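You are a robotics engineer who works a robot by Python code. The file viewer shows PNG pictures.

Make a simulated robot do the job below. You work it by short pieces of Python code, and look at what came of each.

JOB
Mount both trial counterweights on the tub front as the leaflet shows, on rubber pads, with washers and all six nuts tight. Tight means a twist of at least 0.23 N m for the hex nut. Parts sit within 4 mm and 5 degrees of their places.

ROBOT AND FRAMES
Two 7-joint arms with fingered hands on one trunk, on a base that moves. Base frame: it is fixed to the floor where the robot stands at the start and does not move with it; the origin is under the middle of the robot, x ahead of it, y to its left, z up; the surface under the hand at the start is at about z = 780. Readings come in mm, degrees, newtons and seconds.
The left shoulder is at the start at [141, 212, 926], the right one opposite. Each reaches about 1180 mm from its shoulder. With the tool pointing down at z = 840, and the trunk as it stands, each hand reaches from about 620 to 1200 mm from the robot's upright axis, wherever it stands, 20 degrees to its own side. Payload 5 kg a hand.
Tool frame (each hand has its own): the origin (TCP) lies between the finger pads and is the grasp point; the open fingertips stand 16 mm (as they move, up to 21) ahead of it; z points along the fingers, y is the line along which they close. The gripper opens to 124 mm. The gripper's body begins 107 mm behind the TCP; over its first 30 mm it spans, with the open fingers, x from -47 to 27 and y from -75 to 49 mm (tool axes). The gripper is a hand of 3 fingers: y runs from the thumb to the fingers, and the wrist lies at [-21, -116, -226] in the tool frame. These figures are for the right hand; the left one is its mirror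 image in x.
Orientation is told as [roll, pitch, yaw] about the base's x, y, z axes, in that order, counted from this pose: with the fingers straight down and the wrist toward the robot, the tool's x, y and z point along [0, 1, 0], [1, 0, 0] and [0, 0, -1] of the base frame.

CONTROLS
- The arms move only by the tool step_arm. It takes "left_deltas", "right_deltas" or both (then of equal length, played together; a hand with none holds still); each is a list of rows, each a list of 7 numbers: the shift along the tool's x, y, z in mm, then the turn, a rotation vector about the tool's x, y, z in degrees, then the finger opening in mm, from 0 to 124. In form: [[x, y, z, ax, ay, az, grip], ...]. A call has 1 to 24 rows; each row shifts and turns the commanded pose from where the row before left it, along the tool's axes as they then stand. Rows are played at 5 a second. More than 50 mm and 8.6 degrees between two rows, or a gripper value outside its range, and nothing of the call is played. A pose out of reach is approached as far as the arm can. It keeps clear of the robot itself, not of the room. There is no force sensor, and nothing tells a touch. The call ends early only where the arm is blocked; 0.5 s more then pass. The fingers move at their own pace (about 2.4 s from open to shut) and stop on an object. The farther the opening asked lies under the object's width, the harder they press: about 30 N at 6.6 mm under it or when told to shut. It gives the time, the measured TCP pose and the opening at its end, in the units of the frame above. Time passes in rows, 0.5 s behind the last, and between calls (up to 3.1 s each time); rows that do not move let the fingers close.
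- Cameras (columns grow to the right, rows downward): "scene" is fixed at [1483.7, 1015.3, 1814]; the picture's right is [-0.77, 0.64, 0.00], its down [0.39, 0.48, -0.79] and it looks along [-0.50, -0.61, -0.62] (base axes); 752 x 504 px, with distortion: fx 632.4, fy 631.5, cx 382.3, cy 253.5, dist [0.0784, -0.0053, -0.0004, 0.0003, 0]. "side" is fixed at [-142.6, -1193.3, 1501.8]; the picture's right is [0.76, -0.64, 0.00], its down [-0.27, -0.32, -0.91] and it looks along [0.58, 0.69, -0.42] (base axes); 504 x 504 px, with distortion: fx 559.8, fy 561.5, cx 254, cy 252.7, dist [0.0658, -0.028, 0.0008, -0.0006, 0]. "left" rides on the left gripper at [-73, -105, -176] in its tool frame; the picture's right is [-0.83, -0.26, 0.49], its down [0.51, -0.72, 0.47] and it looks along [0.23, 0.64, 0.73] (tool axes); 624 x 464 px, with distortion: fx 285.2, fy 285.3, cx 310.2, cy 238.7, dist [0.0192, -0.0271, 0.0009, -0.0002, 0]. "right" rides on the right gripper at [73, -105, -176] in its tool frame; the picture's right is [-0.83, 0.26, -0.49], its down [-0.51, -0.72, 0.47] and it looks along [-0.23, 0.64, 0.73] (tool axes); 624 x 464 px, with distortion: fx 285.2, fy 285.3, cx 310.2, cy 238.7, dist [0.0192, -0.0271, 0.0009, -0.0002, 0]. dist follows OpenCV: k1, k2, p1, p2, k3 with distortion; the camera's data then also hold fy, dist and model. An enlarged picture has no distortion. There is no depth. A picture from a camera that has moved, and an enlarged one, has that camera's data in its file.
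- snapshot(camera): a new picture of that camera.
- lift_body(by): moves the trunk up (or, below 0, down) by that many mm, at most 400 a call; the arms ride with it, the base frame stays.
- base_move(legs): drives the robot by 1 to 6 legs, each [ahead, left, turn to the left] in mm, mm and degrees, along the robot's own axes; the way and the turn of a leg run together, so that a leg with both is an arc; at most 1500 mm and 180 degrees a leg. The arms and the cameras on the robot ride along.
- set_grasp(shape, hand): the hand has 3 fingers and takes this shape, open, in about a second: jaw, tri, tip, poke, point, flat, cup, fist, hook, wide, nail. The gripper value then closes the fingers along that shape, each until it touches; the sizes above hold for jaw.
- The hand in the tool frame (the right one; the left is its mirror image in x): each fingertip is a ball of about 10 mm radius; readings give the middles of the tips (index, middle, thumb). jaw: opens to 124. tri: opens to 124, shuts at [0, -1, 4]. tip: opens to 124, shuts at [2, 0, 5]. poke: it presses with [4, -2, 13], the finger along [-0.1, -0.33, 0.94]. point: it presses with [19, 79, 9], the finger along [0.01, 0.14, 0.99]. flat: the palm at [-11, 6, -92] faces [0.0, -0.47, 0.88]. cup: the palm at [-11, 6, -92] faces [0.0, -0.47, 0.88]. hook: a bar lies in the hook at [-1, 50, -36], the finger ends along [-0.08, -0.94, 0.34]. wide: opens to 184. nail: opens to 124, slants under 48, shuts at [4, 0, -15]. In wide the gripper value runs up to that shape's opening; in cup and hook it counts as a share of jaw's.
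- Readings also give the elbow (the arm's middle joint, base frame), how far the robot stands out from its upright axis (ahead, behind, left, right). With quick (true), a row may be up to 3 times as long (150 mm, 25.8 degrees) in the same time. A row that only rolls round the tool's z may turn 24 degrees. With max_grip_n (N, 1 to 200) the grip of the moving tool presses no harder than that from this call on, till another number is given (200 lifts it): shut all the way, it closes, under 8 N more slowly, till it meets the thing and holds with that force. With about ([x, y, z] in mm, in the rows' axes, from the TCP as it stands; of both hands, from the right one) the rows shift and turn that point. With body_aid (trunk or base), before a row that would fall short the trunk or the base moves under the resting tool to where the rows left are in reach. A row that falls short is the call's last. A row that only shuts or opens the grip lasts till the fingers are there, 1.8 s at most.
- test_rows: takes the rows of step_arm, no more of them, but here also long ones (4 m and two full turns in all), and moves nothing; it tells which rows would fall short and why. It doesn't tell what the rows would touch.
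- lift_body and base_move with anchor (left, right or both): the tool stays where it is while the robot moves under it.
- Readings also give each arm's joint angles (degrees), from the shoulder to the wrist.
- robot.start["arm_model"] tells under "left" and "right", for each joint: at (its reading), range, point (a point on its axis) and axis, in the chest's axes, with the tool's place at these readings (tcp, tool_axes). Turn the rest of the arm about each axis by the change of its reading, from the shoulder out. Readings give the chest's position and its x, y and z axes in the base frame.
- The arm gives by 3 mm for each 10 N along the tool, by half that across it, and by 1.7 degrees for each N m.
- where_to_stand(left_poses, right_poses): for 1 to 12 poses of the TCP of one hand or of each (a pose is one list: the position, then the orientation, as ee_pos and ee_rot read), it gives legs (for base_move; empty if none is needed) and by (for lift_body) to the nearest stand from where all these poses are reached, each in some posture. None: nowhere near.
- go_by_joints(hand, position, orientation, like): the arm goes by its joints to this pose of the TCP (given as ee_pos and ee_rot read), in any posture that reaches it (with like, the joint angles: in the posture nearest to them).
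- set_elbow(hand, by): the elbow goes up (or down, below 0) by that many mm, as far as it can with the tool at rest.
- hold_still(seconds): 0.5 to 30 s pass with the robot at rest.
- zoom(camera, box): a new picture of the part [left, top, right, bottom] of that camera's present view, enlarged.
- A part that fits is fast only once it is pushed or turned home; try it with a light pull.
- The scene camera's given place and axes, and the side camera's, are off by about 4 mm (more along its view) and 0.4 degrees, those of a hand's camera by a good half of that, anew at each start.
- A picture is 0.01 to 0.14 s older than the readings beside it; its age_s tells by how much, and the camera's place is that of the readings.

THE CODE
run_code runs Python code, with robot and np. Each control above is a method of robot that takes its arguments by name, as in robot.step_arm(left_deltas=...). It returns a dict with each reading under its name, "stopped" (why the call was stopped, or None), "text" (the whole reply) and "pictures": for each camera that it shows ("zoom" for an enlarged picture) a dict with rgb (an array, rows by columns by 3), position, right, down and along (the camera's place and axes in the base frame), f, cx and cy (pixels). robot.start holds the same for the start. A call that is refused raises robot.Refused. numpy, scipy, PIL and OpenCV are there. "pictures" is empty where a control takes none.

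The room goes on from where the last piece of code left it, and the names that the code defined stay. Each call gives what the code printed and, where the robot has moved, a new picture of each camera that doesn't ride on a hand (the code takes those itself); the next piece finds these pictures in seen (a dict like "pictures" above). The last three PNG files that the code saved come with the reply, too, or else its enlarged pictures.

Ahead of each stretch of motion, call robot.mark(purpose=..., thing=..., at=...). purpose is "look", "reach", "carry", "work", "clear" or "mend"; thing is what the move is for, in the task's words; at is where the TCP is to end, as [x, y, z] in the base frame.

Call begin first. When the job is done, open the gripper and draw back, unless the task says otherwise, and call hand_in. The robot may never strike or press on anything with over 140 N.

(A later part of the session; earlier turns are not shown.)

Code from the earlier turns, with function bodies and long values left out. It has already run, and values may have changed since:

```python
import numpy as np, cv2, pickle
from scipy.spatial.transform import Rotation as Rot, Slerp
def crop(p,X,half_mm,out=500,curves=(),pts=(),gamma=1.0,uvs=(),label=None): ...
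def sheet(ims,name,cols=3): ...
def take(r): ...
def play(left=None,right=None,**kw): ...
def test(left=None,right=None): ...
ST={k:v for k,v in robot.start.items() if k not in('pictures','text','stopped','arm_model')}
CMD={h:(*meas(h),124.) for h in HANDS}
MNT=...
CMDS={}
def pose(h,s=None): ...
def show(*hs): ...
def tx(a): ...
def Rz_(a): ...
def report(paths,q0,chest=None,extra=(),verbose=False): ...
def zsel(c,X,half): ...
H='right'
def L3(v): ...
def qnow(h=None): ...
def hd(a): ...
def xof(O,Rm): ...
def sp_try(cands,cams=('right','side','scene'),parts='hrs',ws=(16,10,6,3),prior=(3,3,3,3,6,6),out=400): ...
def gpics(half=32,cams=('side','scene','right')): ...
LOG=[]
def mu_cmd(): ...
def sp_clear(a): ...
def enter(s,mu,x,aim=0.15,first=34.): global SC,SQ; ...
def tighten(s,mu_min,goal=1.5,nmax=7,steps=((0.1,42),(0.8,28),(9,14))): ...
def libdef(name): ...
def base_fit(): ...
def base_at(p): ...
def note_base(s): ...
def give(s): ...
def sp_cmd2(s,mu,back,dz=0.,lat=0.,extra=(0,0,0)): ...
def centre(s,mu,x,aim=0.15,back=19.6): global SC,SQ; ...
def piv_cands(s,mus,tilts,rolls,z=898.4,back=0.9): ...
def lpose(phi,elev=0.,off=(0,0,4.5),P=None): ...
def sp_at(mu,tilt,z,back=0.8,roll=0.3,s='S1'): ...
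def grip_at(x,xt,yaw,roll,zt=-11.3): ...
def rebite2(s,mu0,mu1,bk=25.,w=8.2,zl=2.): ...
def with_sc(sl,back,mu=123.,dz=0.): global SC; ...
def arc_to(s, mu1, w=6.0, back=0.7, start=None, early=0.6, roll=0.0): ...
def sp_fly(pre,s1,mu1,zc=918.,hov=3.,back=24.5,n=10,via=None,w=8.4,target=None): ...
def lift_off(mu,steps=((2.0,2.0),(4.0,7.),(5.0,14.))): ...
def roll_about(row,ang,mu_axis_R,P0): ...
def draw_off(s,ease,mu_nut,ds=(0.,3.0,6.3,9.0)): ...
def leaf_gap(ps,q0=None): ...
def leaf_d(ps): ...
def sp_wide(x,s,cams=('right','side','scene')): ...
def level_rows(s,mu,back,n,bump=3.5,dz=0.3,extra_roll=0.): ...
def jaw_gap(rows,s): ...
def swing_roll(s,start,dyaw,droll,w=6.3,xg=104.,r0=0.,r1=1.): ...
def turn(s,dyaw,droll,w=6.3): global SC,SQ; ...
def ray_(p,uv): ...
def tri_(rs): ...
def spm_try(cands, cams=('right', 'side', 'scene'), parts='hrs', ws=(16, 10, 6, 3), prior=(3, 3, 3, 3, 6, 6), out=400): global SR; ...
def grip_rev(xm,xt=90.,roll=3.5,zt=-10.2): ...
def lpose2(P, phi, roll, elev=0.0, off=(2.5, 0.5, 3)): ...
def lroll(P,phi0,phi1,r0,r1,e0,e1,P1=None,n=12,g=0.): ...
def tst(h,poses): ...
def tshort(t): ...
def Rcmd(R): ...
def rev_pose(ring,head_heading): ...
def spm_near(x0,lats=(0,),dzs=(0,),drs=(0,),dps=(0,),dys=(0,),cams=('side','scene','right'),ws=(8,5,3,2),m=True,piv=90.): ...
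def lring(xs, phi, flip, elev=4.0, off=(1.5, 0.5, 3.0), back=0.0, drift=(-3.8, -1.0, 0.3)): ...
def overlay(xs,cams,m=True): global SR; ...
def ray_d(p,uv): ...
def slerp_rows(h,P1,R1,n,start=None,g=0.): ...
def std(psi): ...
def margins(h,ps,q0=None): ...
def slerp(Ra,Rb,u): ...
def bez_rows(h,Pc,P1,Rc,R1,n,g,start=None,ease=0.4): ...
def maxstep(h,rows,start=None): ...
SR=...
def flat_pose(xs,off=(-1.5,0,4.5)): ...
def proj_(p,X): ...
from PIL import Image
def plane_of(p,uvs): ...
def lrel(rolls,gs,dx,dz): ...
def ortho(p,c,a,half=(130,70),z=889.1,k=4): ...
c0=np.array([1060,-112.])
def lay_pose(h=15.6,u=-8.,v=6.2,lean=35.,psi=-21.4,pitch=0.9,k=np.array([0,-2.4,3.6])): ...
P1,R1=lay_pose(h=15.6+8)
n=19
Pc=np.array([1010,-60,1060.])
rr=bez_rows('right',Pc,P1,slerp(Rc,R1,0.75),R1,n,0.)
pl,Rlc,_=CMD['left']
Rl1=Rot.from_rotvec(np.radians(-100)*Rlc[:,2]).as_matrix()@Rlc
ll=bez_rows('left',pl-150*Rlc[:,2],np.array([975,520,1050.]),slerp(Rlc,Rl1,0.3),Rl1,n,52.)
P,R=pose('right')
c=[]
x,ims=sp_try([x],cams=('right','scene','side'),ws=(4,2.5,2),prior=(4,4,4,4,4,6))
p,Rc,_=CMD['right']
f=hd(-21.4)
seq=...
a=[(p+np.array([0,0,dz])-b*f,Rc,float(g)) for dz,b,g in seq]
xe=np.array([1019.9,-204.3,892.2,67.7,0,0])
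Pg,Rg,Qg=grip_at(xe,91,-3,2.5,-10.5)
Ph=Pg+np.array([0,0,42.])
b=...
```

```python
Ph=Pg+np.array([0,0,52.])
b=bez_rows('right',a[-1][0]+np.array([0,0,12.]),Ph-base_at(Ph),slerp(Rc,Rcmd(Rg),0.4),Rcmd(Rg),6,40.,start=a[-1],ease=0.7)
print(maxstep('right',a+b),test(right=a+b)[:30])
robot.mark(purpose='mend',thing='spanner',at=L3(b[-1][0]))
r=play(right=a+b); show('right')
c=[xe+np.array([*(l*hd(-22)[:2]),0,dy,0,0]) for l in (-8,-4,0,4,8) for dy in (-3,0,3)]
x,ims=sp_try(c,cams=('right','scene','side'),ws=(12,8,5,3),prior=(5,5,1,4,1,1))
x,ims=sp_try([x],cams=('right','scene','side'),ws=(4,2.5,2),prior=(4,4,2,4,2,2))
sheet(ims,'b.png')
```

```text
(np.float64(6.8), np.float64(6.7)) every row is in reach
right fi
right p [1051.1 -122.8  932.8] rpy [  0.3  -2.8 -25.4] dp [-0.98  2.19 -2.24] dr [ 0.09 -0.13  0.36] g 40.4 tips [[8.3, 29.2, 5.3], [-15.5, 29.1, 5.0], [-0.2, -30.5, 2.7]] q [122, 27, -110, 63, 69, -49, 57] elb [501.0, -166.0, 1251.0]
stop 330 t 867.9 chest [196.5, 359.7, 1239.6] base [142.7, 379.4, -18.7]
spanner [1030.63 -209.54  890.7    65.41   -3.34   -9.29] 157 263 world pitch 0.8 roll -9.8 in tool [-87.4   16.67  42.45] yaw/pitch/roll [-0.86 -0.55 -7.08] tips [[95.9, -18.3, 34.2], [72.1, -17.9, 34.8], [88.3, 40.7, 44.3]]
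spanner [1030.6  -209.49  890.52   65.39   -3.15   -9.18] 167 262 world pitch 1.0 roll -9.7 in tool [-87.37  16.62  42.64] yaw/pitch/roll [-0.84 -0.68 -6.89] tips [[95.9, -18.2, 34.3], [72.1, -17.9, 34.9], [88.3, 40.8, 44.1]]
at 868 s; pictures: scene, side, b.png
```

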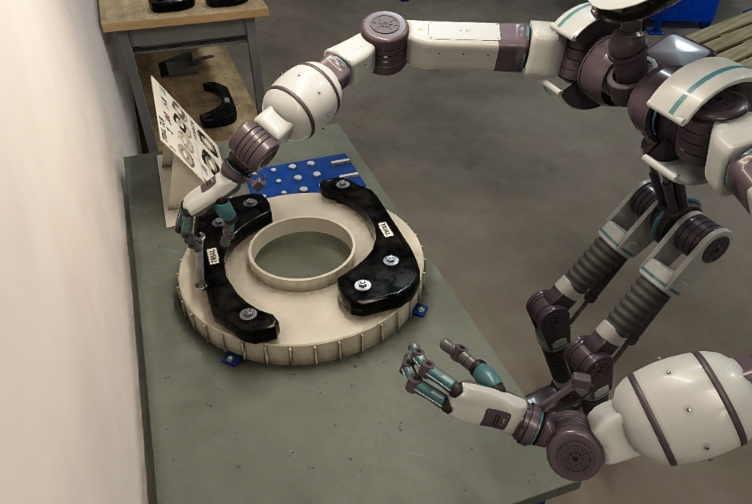

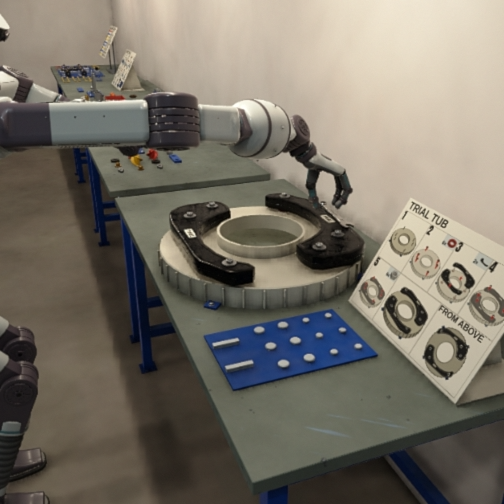

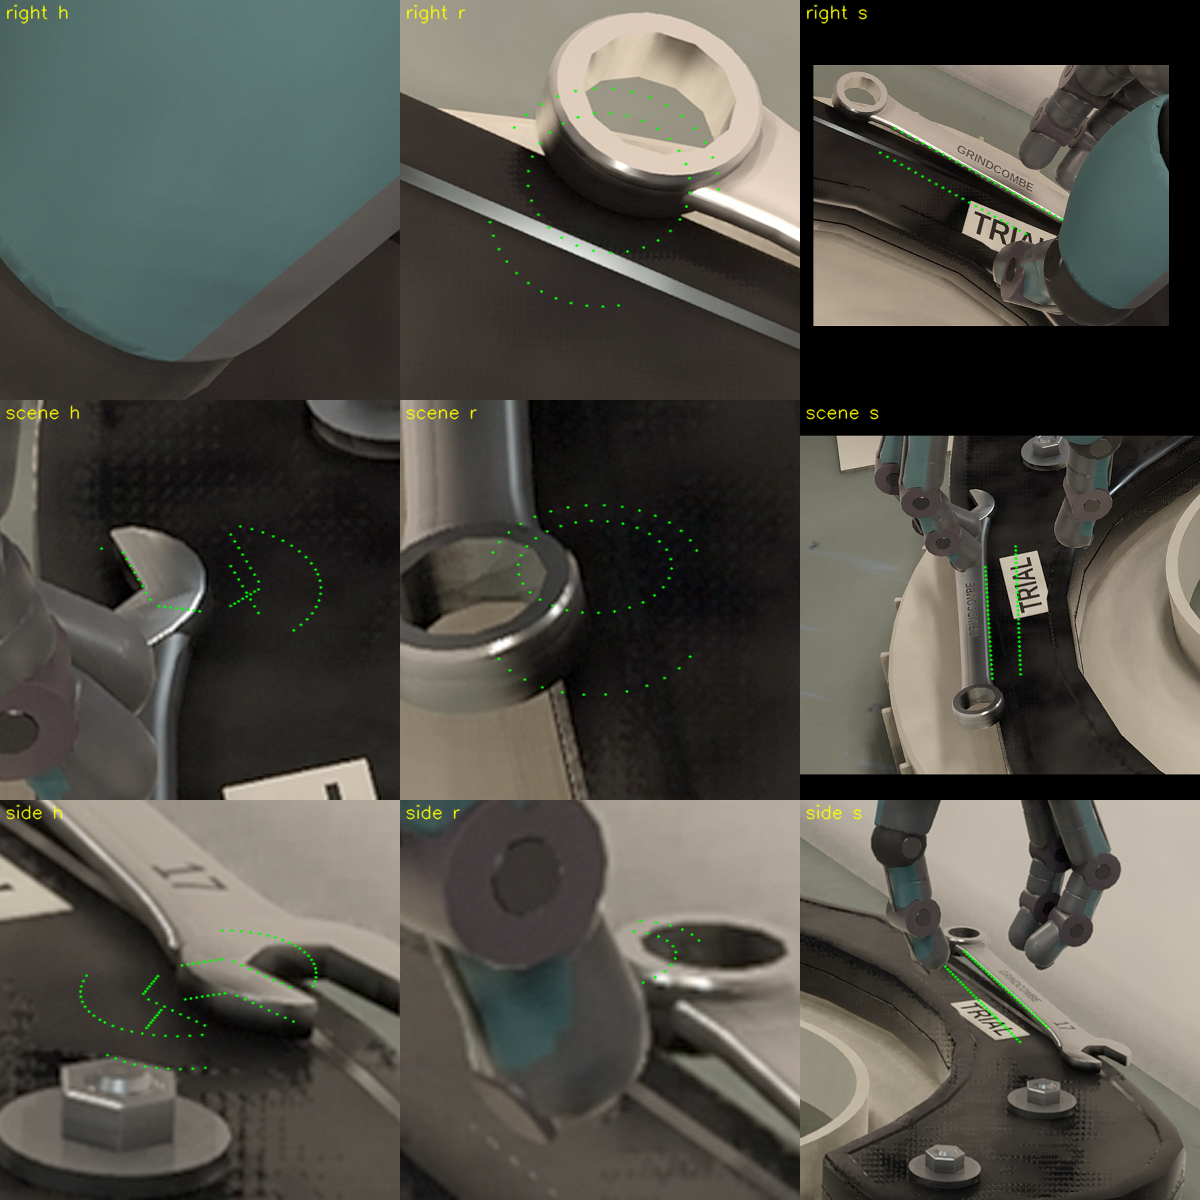

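```python
c=[np.array([1030.6,-209.5,892.2,65.4,0,0])+np.array([*(l*hd(-24)[:2]+a_*hd(66)[:2]),0,dy,0,0]) for l in (12,16,20) for dy in (-2,0,2) for a_ in (-3,3)]
x,ims=sp_try(c,cams=('right','scene','side'),ws=(12,8,5,3),prior=(5,5,2,4,3,3))
x,ims=sp_try([x],cams=('right','scene','side'),ws=(4,2.5,2),prior=(4,4,3,4,4,4))
sheet(ims,'b.png'); xs=x.copy()
for sx in (0,90,187.7):
    q=xs[:3]+SR(xs)@np.array([sx,0,0]); print(sx,q.round(1),'u,v',((q[:2]-c0)@hd(71)[:2]).round(1),((q[:2]-c0)@hd(-19)[:2]).round(1))
ims=[ortho(zsel(c,np.r_[c0,889.],150),c0,71) for c in ('scene',)]
Image.fromarray(np.vstack(ims)).save('a.png')
```

```text
spanner [1046.36 -216.5   892.19   66.13    0.97    0.79] 361 435 world pitch 0.6 roll 1.1 in tool [-86.93  33.92  41.8 ] yaw/pitch/roll [-1.52 -0.33  3.89] tips [[95.5, 4.6, 35.7], [71.7, 5.4, 36.1], [88.6, 64.6, 34.3]]
spanner [1046.36 -216.52  892.19   66.14    0.96    0.79] 360 433 world pitch 0.6 roll 1.1 in tool [-86.95  33.93  41.79] yaw/pitch/roll [-1.53 -0.32  3.88] tips [[95.5, 4.6, 35.7], [71.8, 5.4, 36.1], [88.7, 64.6, 34.3]]
0 [1046.4 -216.5  892.2] u,v -103.3 21.1
90 [1082.8 -134.2  893.1] u,v -13.6 28.8
187.7 [1122.3  -44.9  894. ] u,v 83.7 37.1
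at 868 s; pictures: b.png, a.png
```

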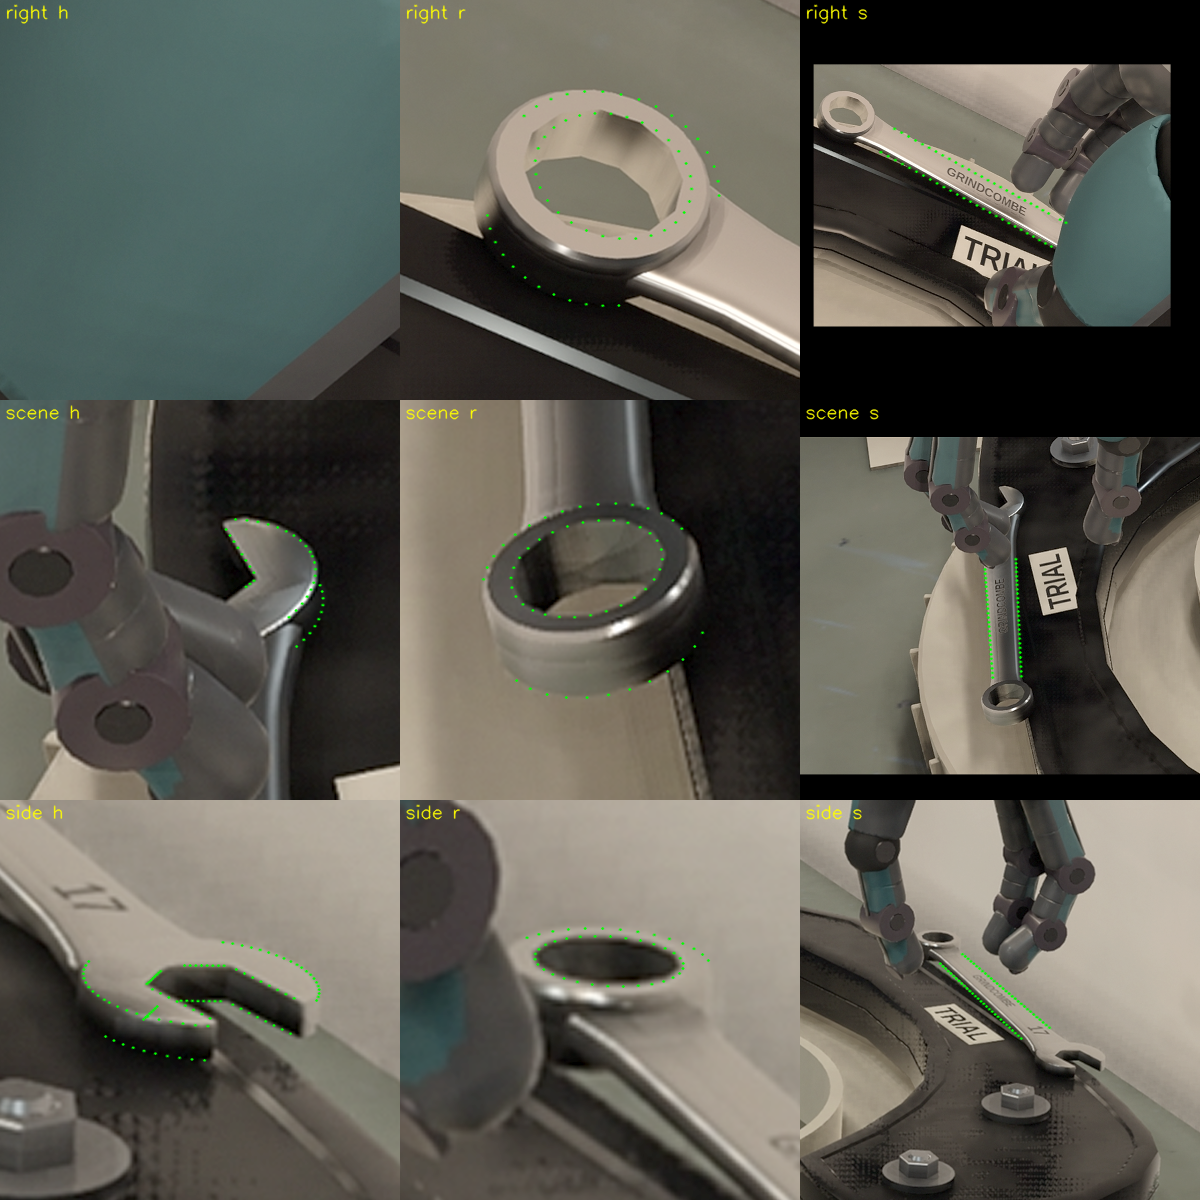

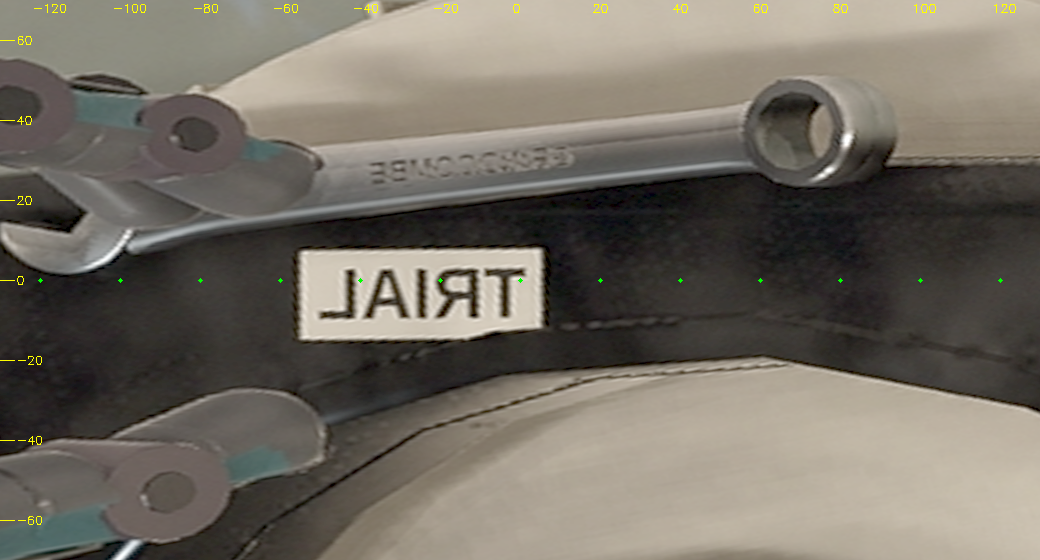

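```python
robot.mark(purpose='mend',thing='spanner',at=L3(CMD['right'][0]))
r=robot.set_grasp(shape='nail',hand='right'); take(r); CMD['right']=(CMD['right'][0],CMD['right'][1],124.)
Pg,Rg,Qg=grip_at(xs,90,-3,2.5,-10.5); inw=-hd(xs[3]-90)
Pg2=Pg+2.0*inw
P,R=pose('right'); off=P-CMD['right'][0]; print('off',off,base_at(P),Pg2)
Ph=Pg2+np.array([0,0,16.])
p,Rc,_=CMD['right']
rows=[]
n=10
for i,u in enumerate(np.linspace(0,1,n+1)[1:]):
    uxy=min(1,u*1.6); uxy=0.5-0.5*np.cos(np.pi*uxy); uz=0.5-0.5*np.cos(np.pi*u**1.3)
    t=Ph-0.5*(off+base_at(Ph)); q=p+(t-p)*np.array([uxy,uxy,uz]); rows.append((q,slerp(Rc,Rcmd(Rg),uxy),28.))
print(test(right=rows)[:30])
robot.mark(purpose='mend',thing='spanner',at=L3(rows[-1][0]))
r=play(right=rows,max_grip_n=16); show('right')
x,ims=sp_try([xs],cams=('right','scene','side'),ws=(6,4,2.5,2),prior=(4,4,3,4,4,4))
sheet(ims[:3]+ims[5:6]+ims[6:7]+ims[8:9]+gpics(),'b.png')
```

```text
off [-0.63  2.13 -1.44] [ 0.48  1.57 -1.29] [1078.87 -136.47  882.57]
every row is in reach
right fi
right p [1077.8 -136.8  898.9] rpy [  0.6  -1.5 -27.1] dp [-1.18  1.54 -1.09] dr [-0.03  0.09  0.25] g 28.7 tips [[4.6, 23.9, -13.9], [-12.5, -4.0, -56.9], [2.7, -25.0, -16.5]] q [118, 22, -107, 52, 72, -47, 51] elb [527.0, -135.0, 1219.0]
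stop 332 t 872.0 chest [196.6, 359.7, 1239.6] base [142.7, 379.4, -18.7]
spanner [1046.85 -216.32  891.91   66.37    1.05    0.63] 283 381 world pitch 0.7 roll 1.0 in tool [-84.95   8.51   6.26] yaw/pitch/roll [-3.45 -0.18  2.5 ] tips [[88.5, -19.9, 20.8], [73.3, 10.9, 62.5], [89.6, 29.1, 21.2]]
at 872 s; pictures: scene, side, b.png
```

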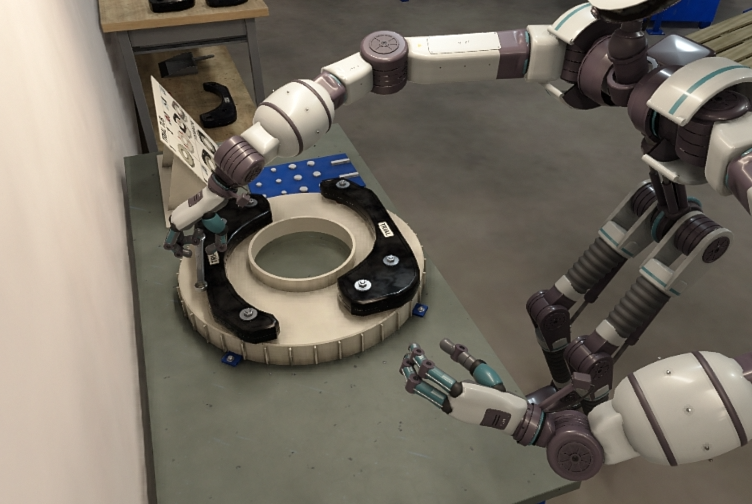

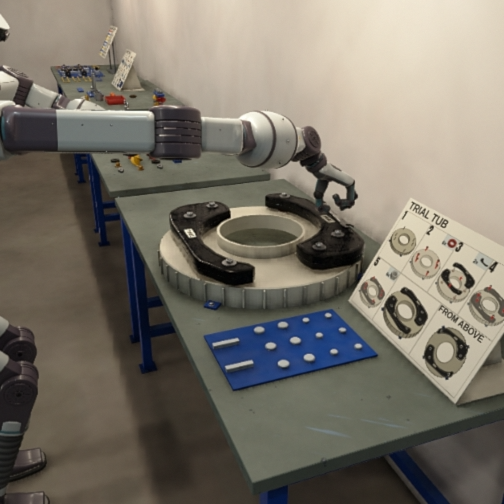

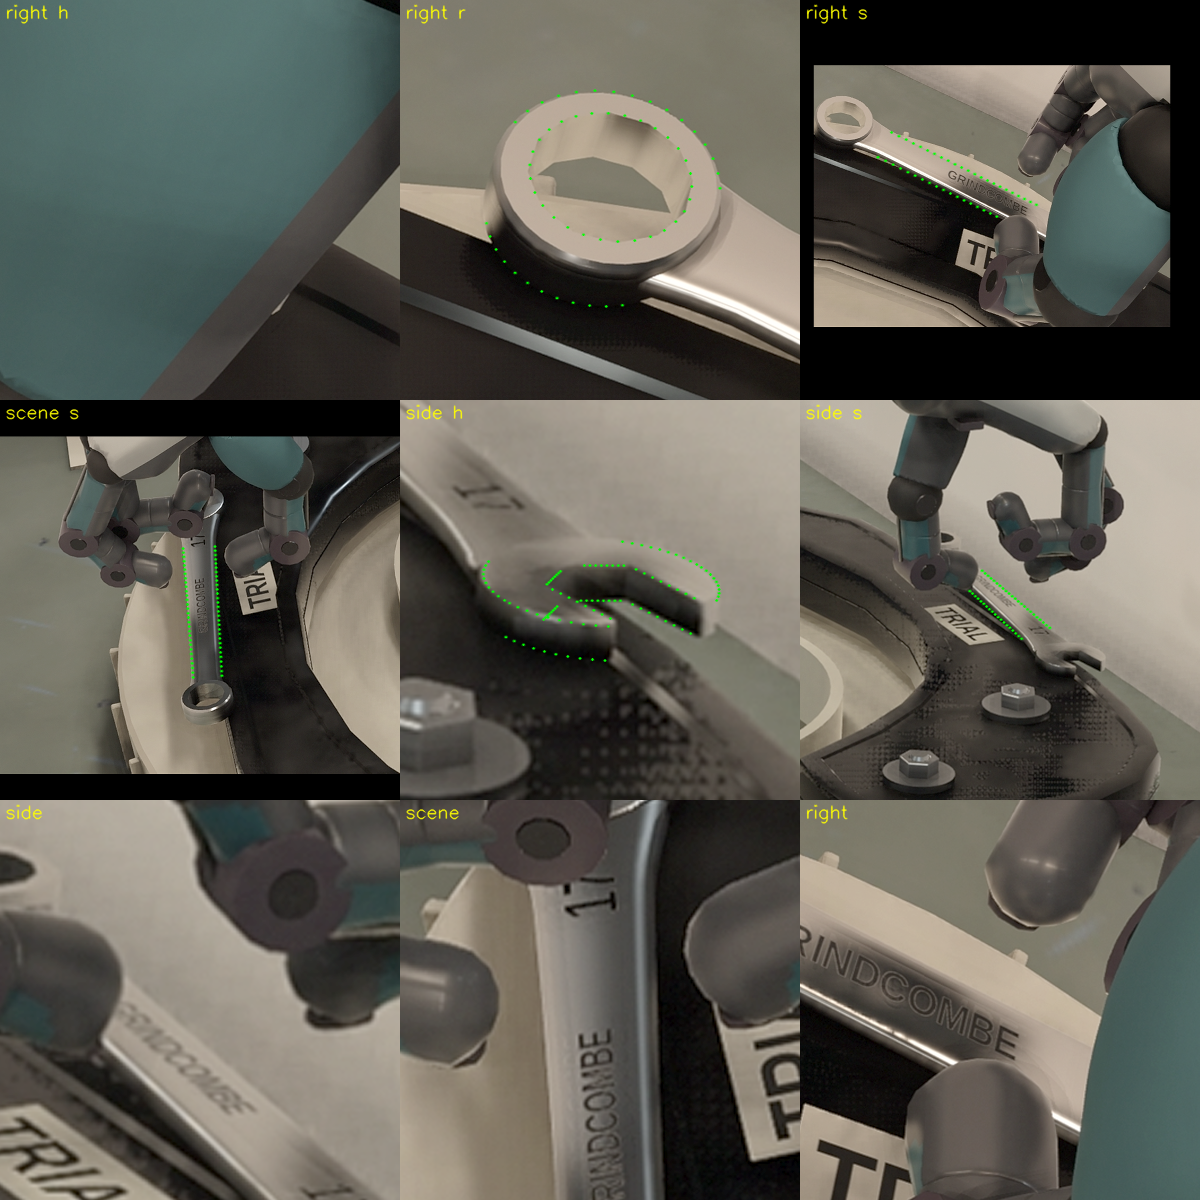

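```python
xs=0.5*(xs+x)
p,Rc,_=CMD['right']; d=-1.2*inw+1.4*hd(xs[3])
rows=[(p+d*u+np.array([0,0,dz]),Rc,28.) for u,dz in ((0.7,-5),(1,-11),(1,-14.5),(1,-15.8))]
robot.mark(purpose='mend',thing='spanner',at=L3(rows[-1][0]))
r=play(right=rows); show('right')
x,ims=sp_try([xs],cams=('right','scene','side'),ws=(6,4,2.5,2),prior=(4,4,3,4,4,4))
sheet(ims[1:3]+ims[6:7]+gpics(),'b.png')
```

```text
right p [1080.5 -135.6  883.2] rpy [  0.6  -1.5 -27.1] dp [-0.14  1.92 -0.94] dr [-0.06  0.1   0.28] g 28.7 tips [[4.6, 23.9, -13.9], [-12.5, -4.0, -56.9], [2.7, -25.0, -16.5]] q [117, 21, -109, 50, 72, -46, 51] elb [531.0, -130.0, 1214.0]
stop 333 t 873.2 chest [197.5, 359.6, 1240.7] base [142.7, 379.4, -18.7]
spanner [1046.34 -216.2   892.35   66.08    1.14    1.07] 306 376 world pitch 0.6 roll 1.4 in tool [-87.19   6.5   -9.86] yaw/pitch/roll [-3.13 -0.1   2.94] tips [[90.7, -22.2, 5.0], [75.2, 8.8, 46.5], [91.5, 26.8, 5.1]]
at 873 s; pictures: scene, side, b.png
```

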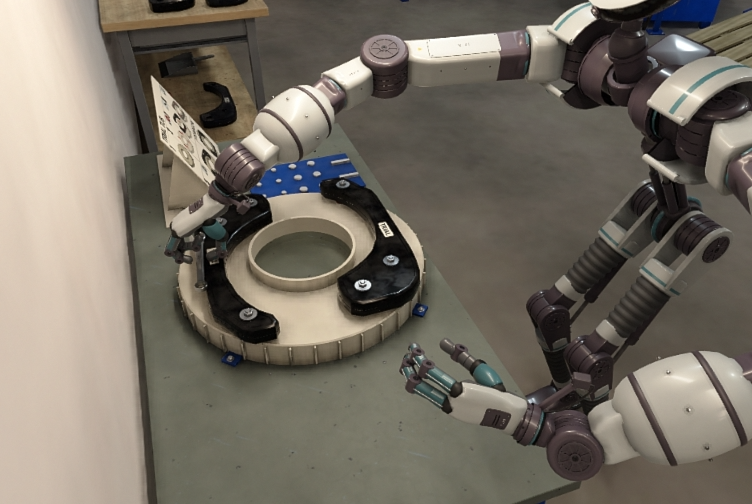

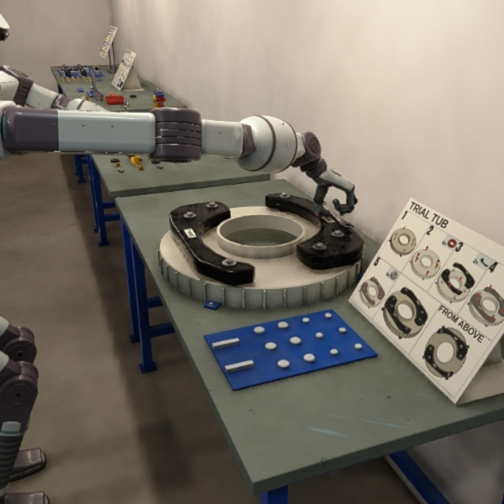

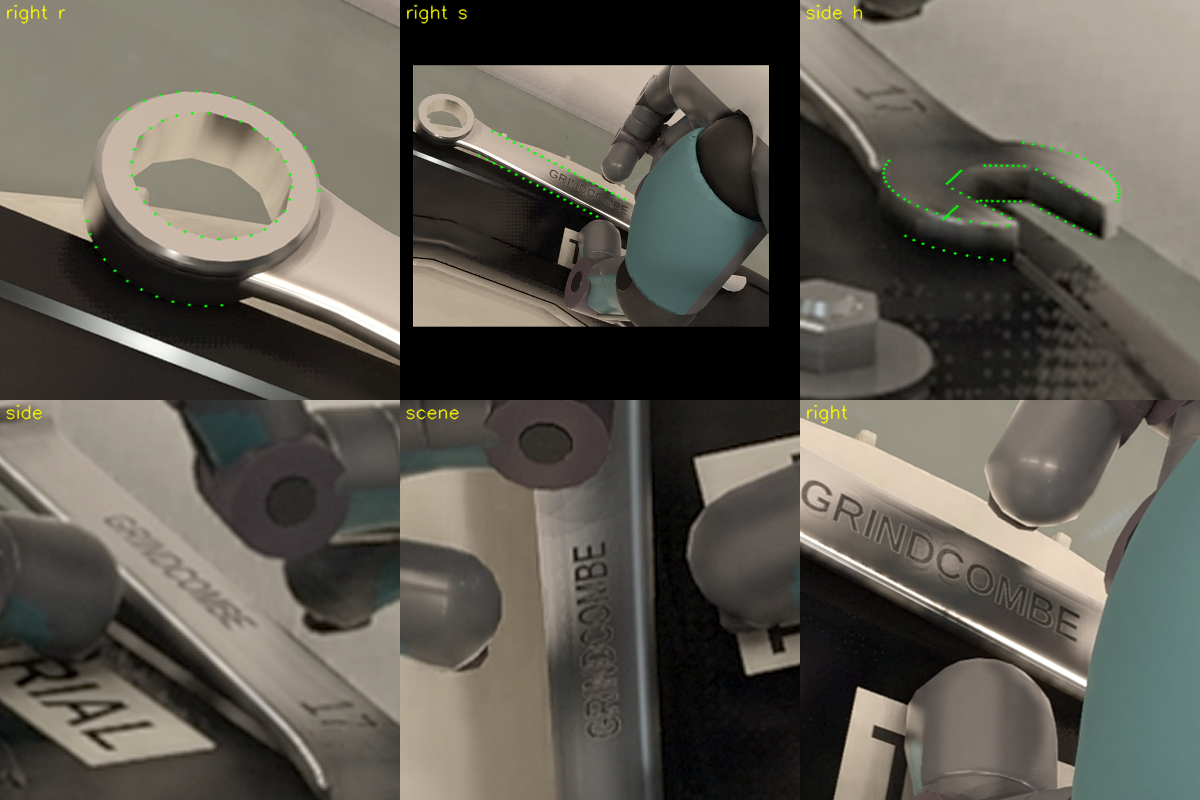

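```python
p,Rc,_=CMD['right']; q=p+1.8*inw
rows=[(q,Rc,28.),(q,Rc,0.),(q,Rc,0.),(q,Rc,0.)]
robot.mark(purpose='mend',thing='spanner',at=L3(q))
r=play(right=rows,max_grip_n=16); show('right')
x,ims=sp_try([xs,xs+np.r_[2*inw,0,0,0]],cams=('right','scene','side'),ws=(8,5,2.5,2),prior=(4,4,3,4,4,6))
x,ims=sp_try([x],cams=('right','scene','side'),ws=(4,2.5,2),prior=(4,4,3,4,4,6))
sheet(ims[1:3]+ims[6:7]+gpics(),'b.png')
```

```text
right p [1078.6 -134.1  886.8] rpy [  0.5  -1.5 -27.1] dp [-0.38  2.67  2.64] dr [-0.13  0.12  0.25] g 1.6 tips [[6.9, 5.9, -16.8], [-12.6, -4.5, -62.3], [2.7, -12.6, -19.0]] q [117, 22, -109, 50, 72, -46, 51] elb [531.0, -133.0, 1214.0]
stop 334 t 875.3 chest [196.1, 360.7, 1240.3] base [142.7, 379.4, -18.7]
spanner [1047.06 -214.84  891.2    66.45    3.63    4.35] 98 177 world pitch 1.6 roll 5.4 in tool [-86.16   8.81  -4.93] yaw/pitch/roll [-3.43 -1.17  7.01] tips [[93.3, -1.4, 10.2], [75.4, 15.6, 54.4], [90.3, 17.4, 10.2]]
spanner [1046.82 -214.32  890.45   66.9     6.94   10.79] 105 176 world pitch 2.1 roll 12.6 in tool [-85.81   8.34  -4.2 ] yaw/pitch/roll [-3.71 -1.72 14.26] tips [[93.0, -1.1, 10.4], [75.6, 21.5, 52.2], [90.1, 17.7, 8.0]]
at 876 s; pictures: scene, side, b.png
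```

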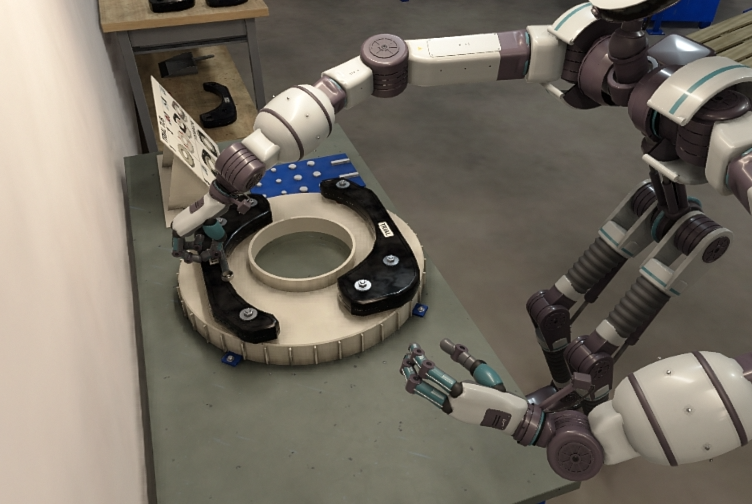

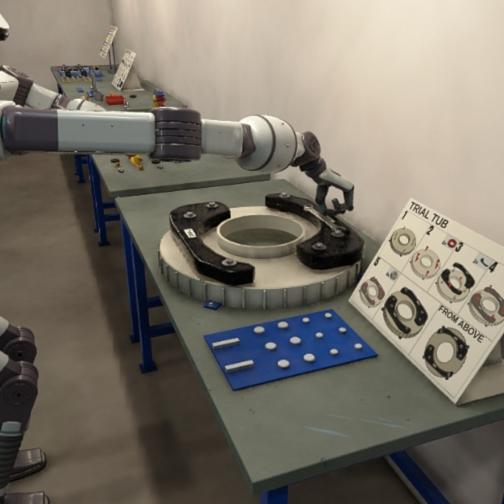

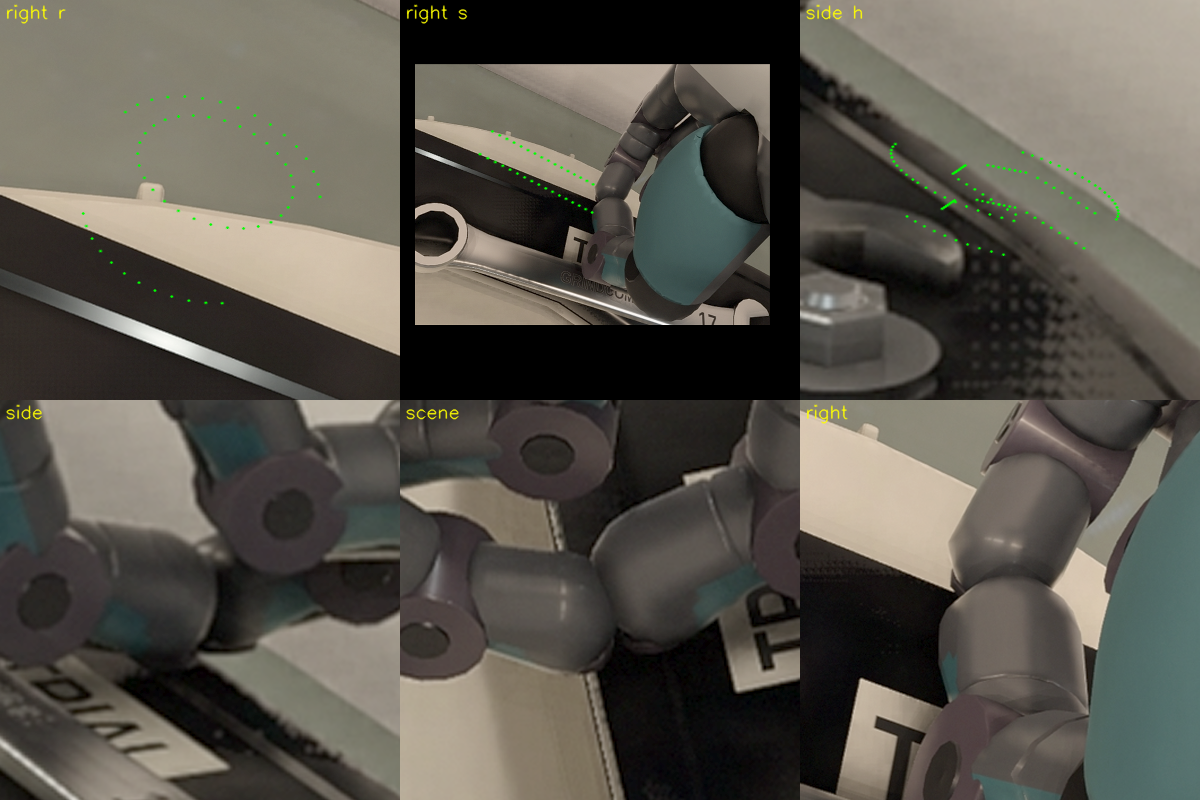

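```python
o=[]
G=pose(H)[0]+np.array([-20,8,10.])
for c in ('side','scene','right','left'):
    try:
        p=zsel(c,G,130); o.append(crop(p,G,120,out=700,gamma=0.65,label=c))
    except Exception as e: print(c,e)
sheet(o,'a.png',cols=2)
ims=[ortho(zsel(c,np.r_[c0,889.],150),c0,71) for c in ('scene',)]
Image.fromarray(np.vstack(ims)).save('b.png')
```

```text
at 876 s; pictures: a.png, b.png
```

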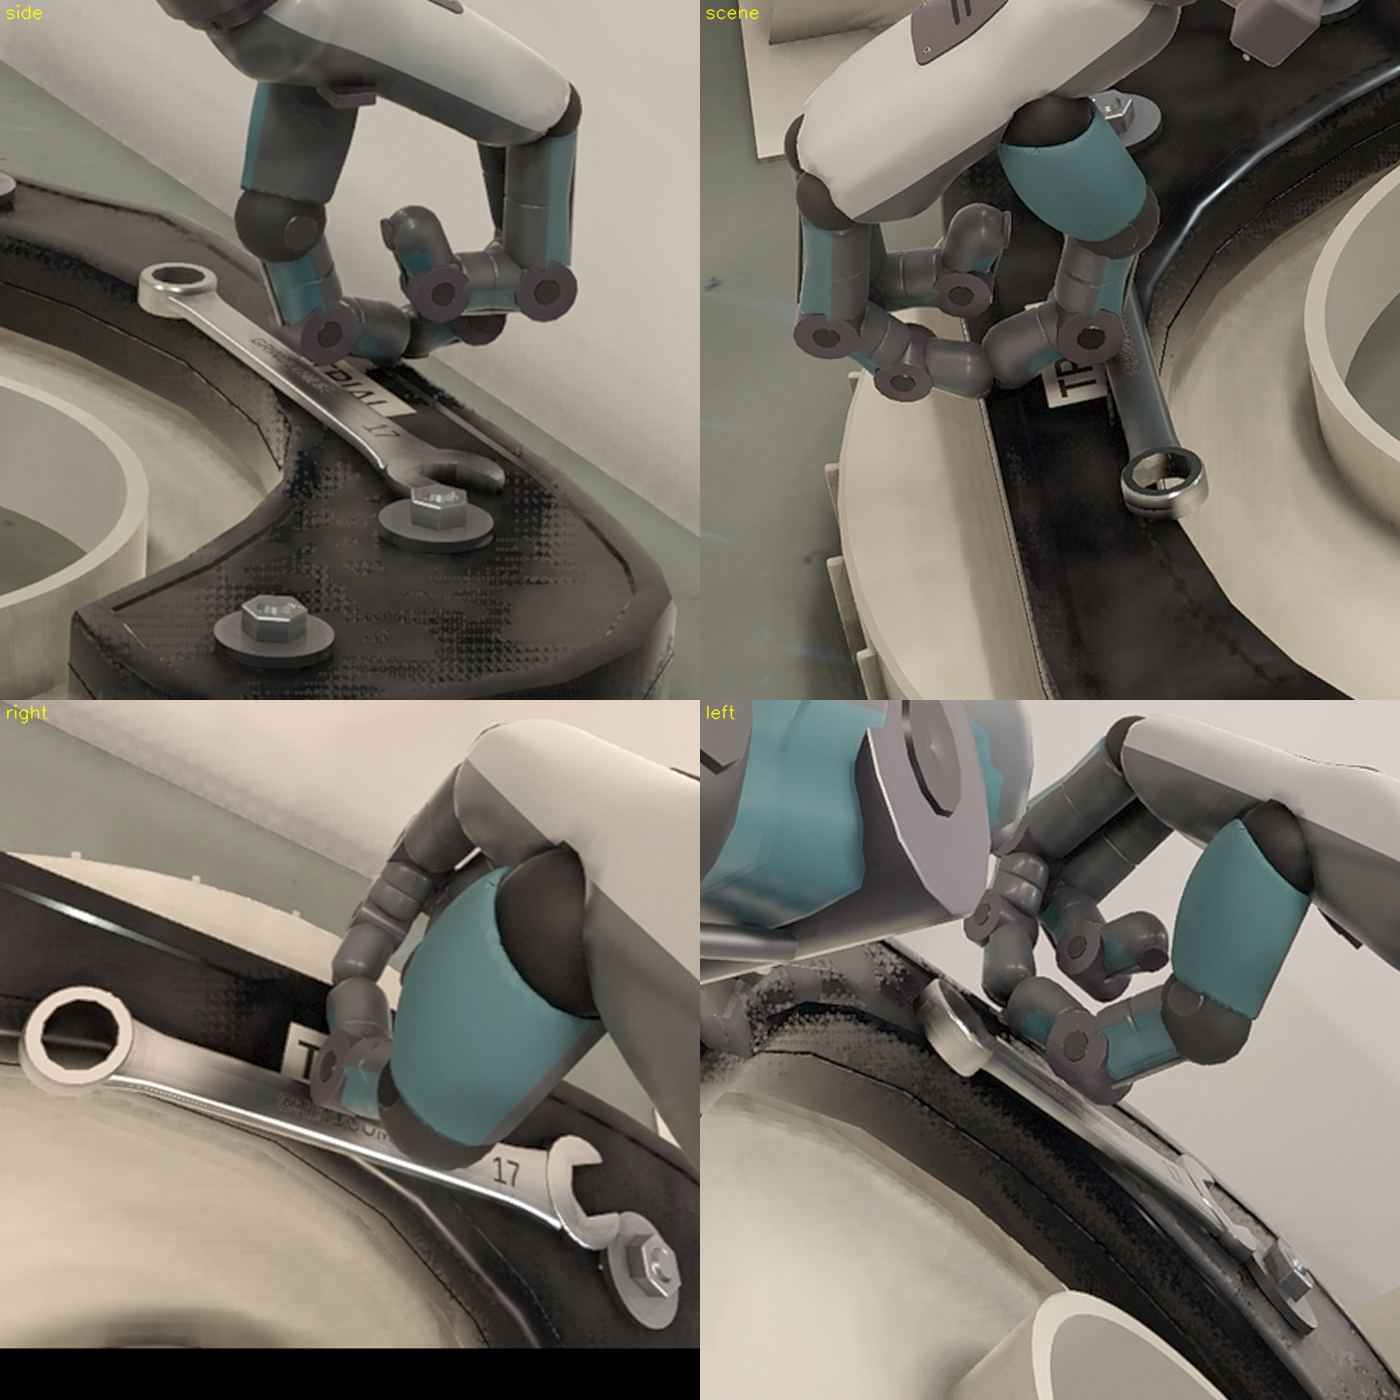

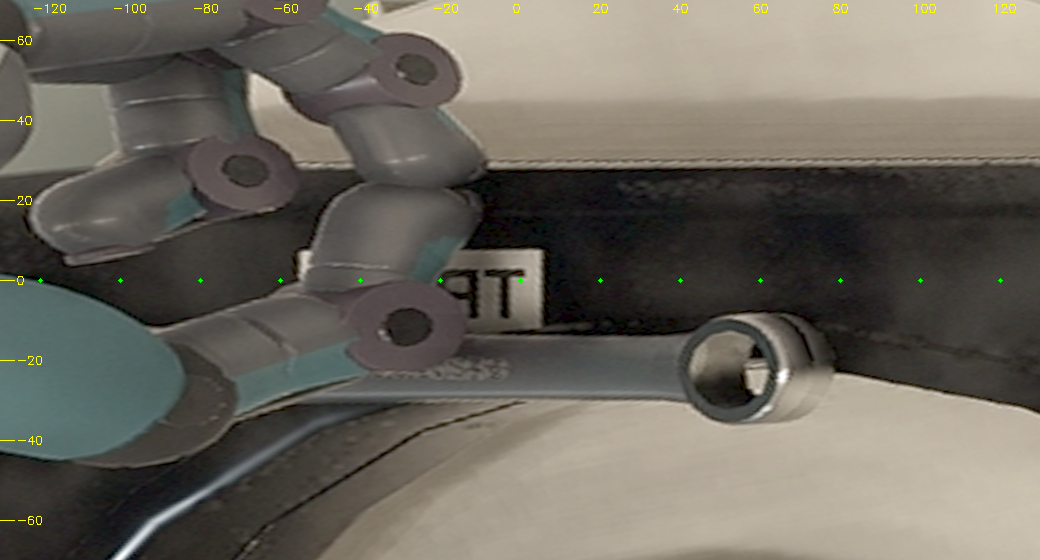

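```python
r=robot.snapshot(camera='scene'); print(r['text'][:900])
c=[np.r_[c0+u*hd(71)[:2]+v*hd(-19)[:2],892.2,71+dy,0,0] for u in (-124,-118,-112) for v in (-24,-20,-16) for dy in (-1,1.5)]
x,ims=sp_try(c,cams=('right','scene','side'),ws=(12,8,5,3),prior=(5,5,2,4,3,3))
x,ims=sp_try([x],cams=('right','scene','side'),ws=(4,2.5,2),prior=(4,4,3,4,4,4))
sheet(ims,'b.png'); xs=x.copy()
for sx in (0,90,187.7):
    q=xs[:3]+SR(xs)@np.array([sx,0,0]); print(sx,q.round(1),'u,v',((q[:2]-c0)@hd(71)[:2]).round(1),((q[:2]-c0)@hd(-19)[:2]).round(1))
```

```text
taken
spanner [1003.69 -218.95  892.39   72.08    0.76    0.41] 337 419 world pitch 0.6 roll 0.6 in tool [-109.56  -27.89   -7.28] yaw/pitch/roll [-9.17 -0.33  2.19] tips [[109.6, -51.5, 10.8], [92.3, -36.4, 55.9], [108.5, -32.5, 12.3]]
spanner [1003.6  -219.03  892.44   72.07    0.68    0.2 ] 334 410 world pitch 0.6 roll 0.4 in tool [-109.67  -27.94   -7.34] yaw/pitch/roll [-9.15 -0.32  1.98] tips [[109.8, -51.6, 10.6], [92.4, -36.7, 55.7], [108.6, -32.6, 12.2]]
0 [1003.6 -219.   892.4] u,v -119.6 -18.5
90 [1031.3 -133.4  893.3] u,v -29.6 -20.2
187.7 [1061.4  -40.5  894.3] u,v 68.1 -22.0
at 876 s; pictures: b.png
```

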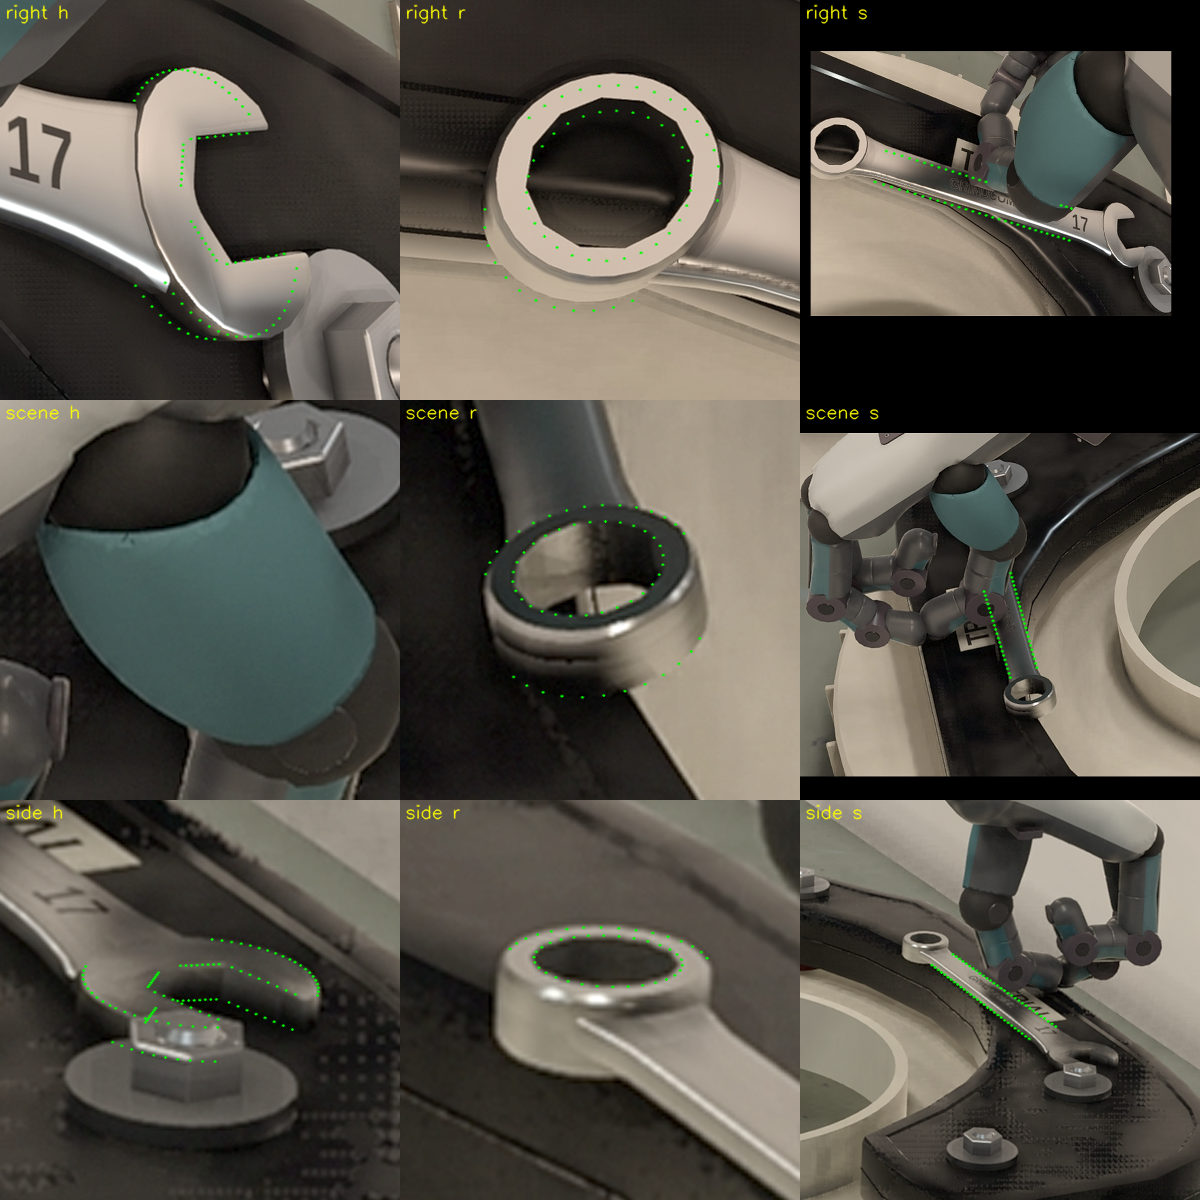

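```python
r=robot.snapshot(camera='right'); pc=r['pictures']['right']; P,R=pose(H)
print(np.array(pc['position']),P+R@np.array([73,-105,-176.]), list(r.keys()))
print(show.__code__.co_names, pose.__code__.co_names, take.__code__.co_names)
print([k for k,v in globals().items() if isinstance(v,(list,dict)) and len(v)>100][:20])
```

```text
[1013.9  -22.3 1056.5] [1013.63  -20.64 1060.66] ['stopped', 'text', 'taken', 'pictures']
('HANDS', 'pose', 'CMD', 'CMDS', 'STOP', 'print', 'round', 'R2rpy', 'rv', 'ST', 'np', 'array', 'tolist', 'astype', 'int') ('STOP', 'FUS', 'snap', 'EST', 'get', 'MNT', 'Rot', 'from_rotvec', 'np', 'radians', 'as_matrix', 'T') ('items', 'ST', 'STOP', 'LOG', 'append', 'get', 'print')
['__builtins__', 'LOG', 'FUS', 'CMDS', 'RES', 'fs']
at 876 s; pictures: none, as the robot has not moved
```

```python
print(type(LOG[-1]), LOG[-1] if not isinstance(LOG[-1],dict) else list(LOG[-1].keys()))
print(ST.keys())
print(MNT)
```

```text
<class 'dict'> ['stopped', 'text', 't', 'left_ee_pos', 'left_ee_rot', 'left_grip_width', 'left_shape', 'left_fingertips', 'left_joint angles', 'left_elbow', 'right_ee_pos', 'right_ee_rot', 'right_grip_width', 'right_shape', 'right_fingertips', 'right_joint angles', 'right_elbow', "right joints allow a turn about the tool's z of", 'trunk travel left (down, up)', 'robot x, y, heading', 'stands out', 'chest position', 'chest axes']
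dict_keys(['t', 'left_ee_pos', 'left_ee_rot', 'left_grip_width', 'left_shape', 'left_fingertips', 'left_joint angles', 'left_elbow', 'right_ee_pos', 'right_ee_rot', 'right_grip_width', 'right_shape', 'right_fingertips', 'right_joint angles', 'right_elbow', 'trunk travel left (down, up)', 'robot x, y, heading', 'stands out', 'chest position', 'chest axes', "left joints allow a turn about the tool's z of", "right joints allow a turn about the tool's z of"])
{'left': (array([ -72.7, -104.8, -176.1]), array([[-0.83,  0.51,  0.23],
       [-0.26, -0.72,  0.64],
       [ 0.49,  0.47,  0.73]])), 'right': (array([  72.7, -104.8, -176.1]), array([[-0.83, -0.51, -0.23],
       [ 0.26, -0.72,  0.64],
       [-0.49,  0.47,  0.73]]))}
at 876 s; pictures: none, as the robot has not moved
```

```python
print(len(LOG))
prev=None
for i,l in enumerate(LOG):
    if 'right_ee_pos' not in l or l.get('t',0)<560: continue
    g=l['right_grip_width']
    if l['right_shape']=='nail' and prev is not None and ((prev['right_grip_width']>15 and g<13) ):
        for j in (i-1,i,i+1):
            if j<len(LOG):
                m=LOG[j]; Rm=None
                print(j,round(m['t'],1),m['right_ee_pos'],m['right_ee_rot'],m['right_grip_width'],np.round(np.array(m['right_fingertips'])[[0,2]],1).tolist(), 'cmd',np.round(CMDS[j+1]['right'][0],1) if (j+1) in CMDS else None)
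        print()
    prev=l
print(type(CMDS), list(CMDS)[-3:] if isinstance(CMDS,dict) else len(CMDS))
```

```text
126
Traceback (most recent call last):
  File "code453", line 4, in <module>
    if 'right_ee_pos' not in l or l.get('t',0)<560: continue
       ^^^^^^^^^^^^^^^^^^^^^^^
ValueError: The truth value of an array with more than one element is ambiguous. Use a.any() or a.all()
at 876 s; pictures: none, as the robot has not moved
```

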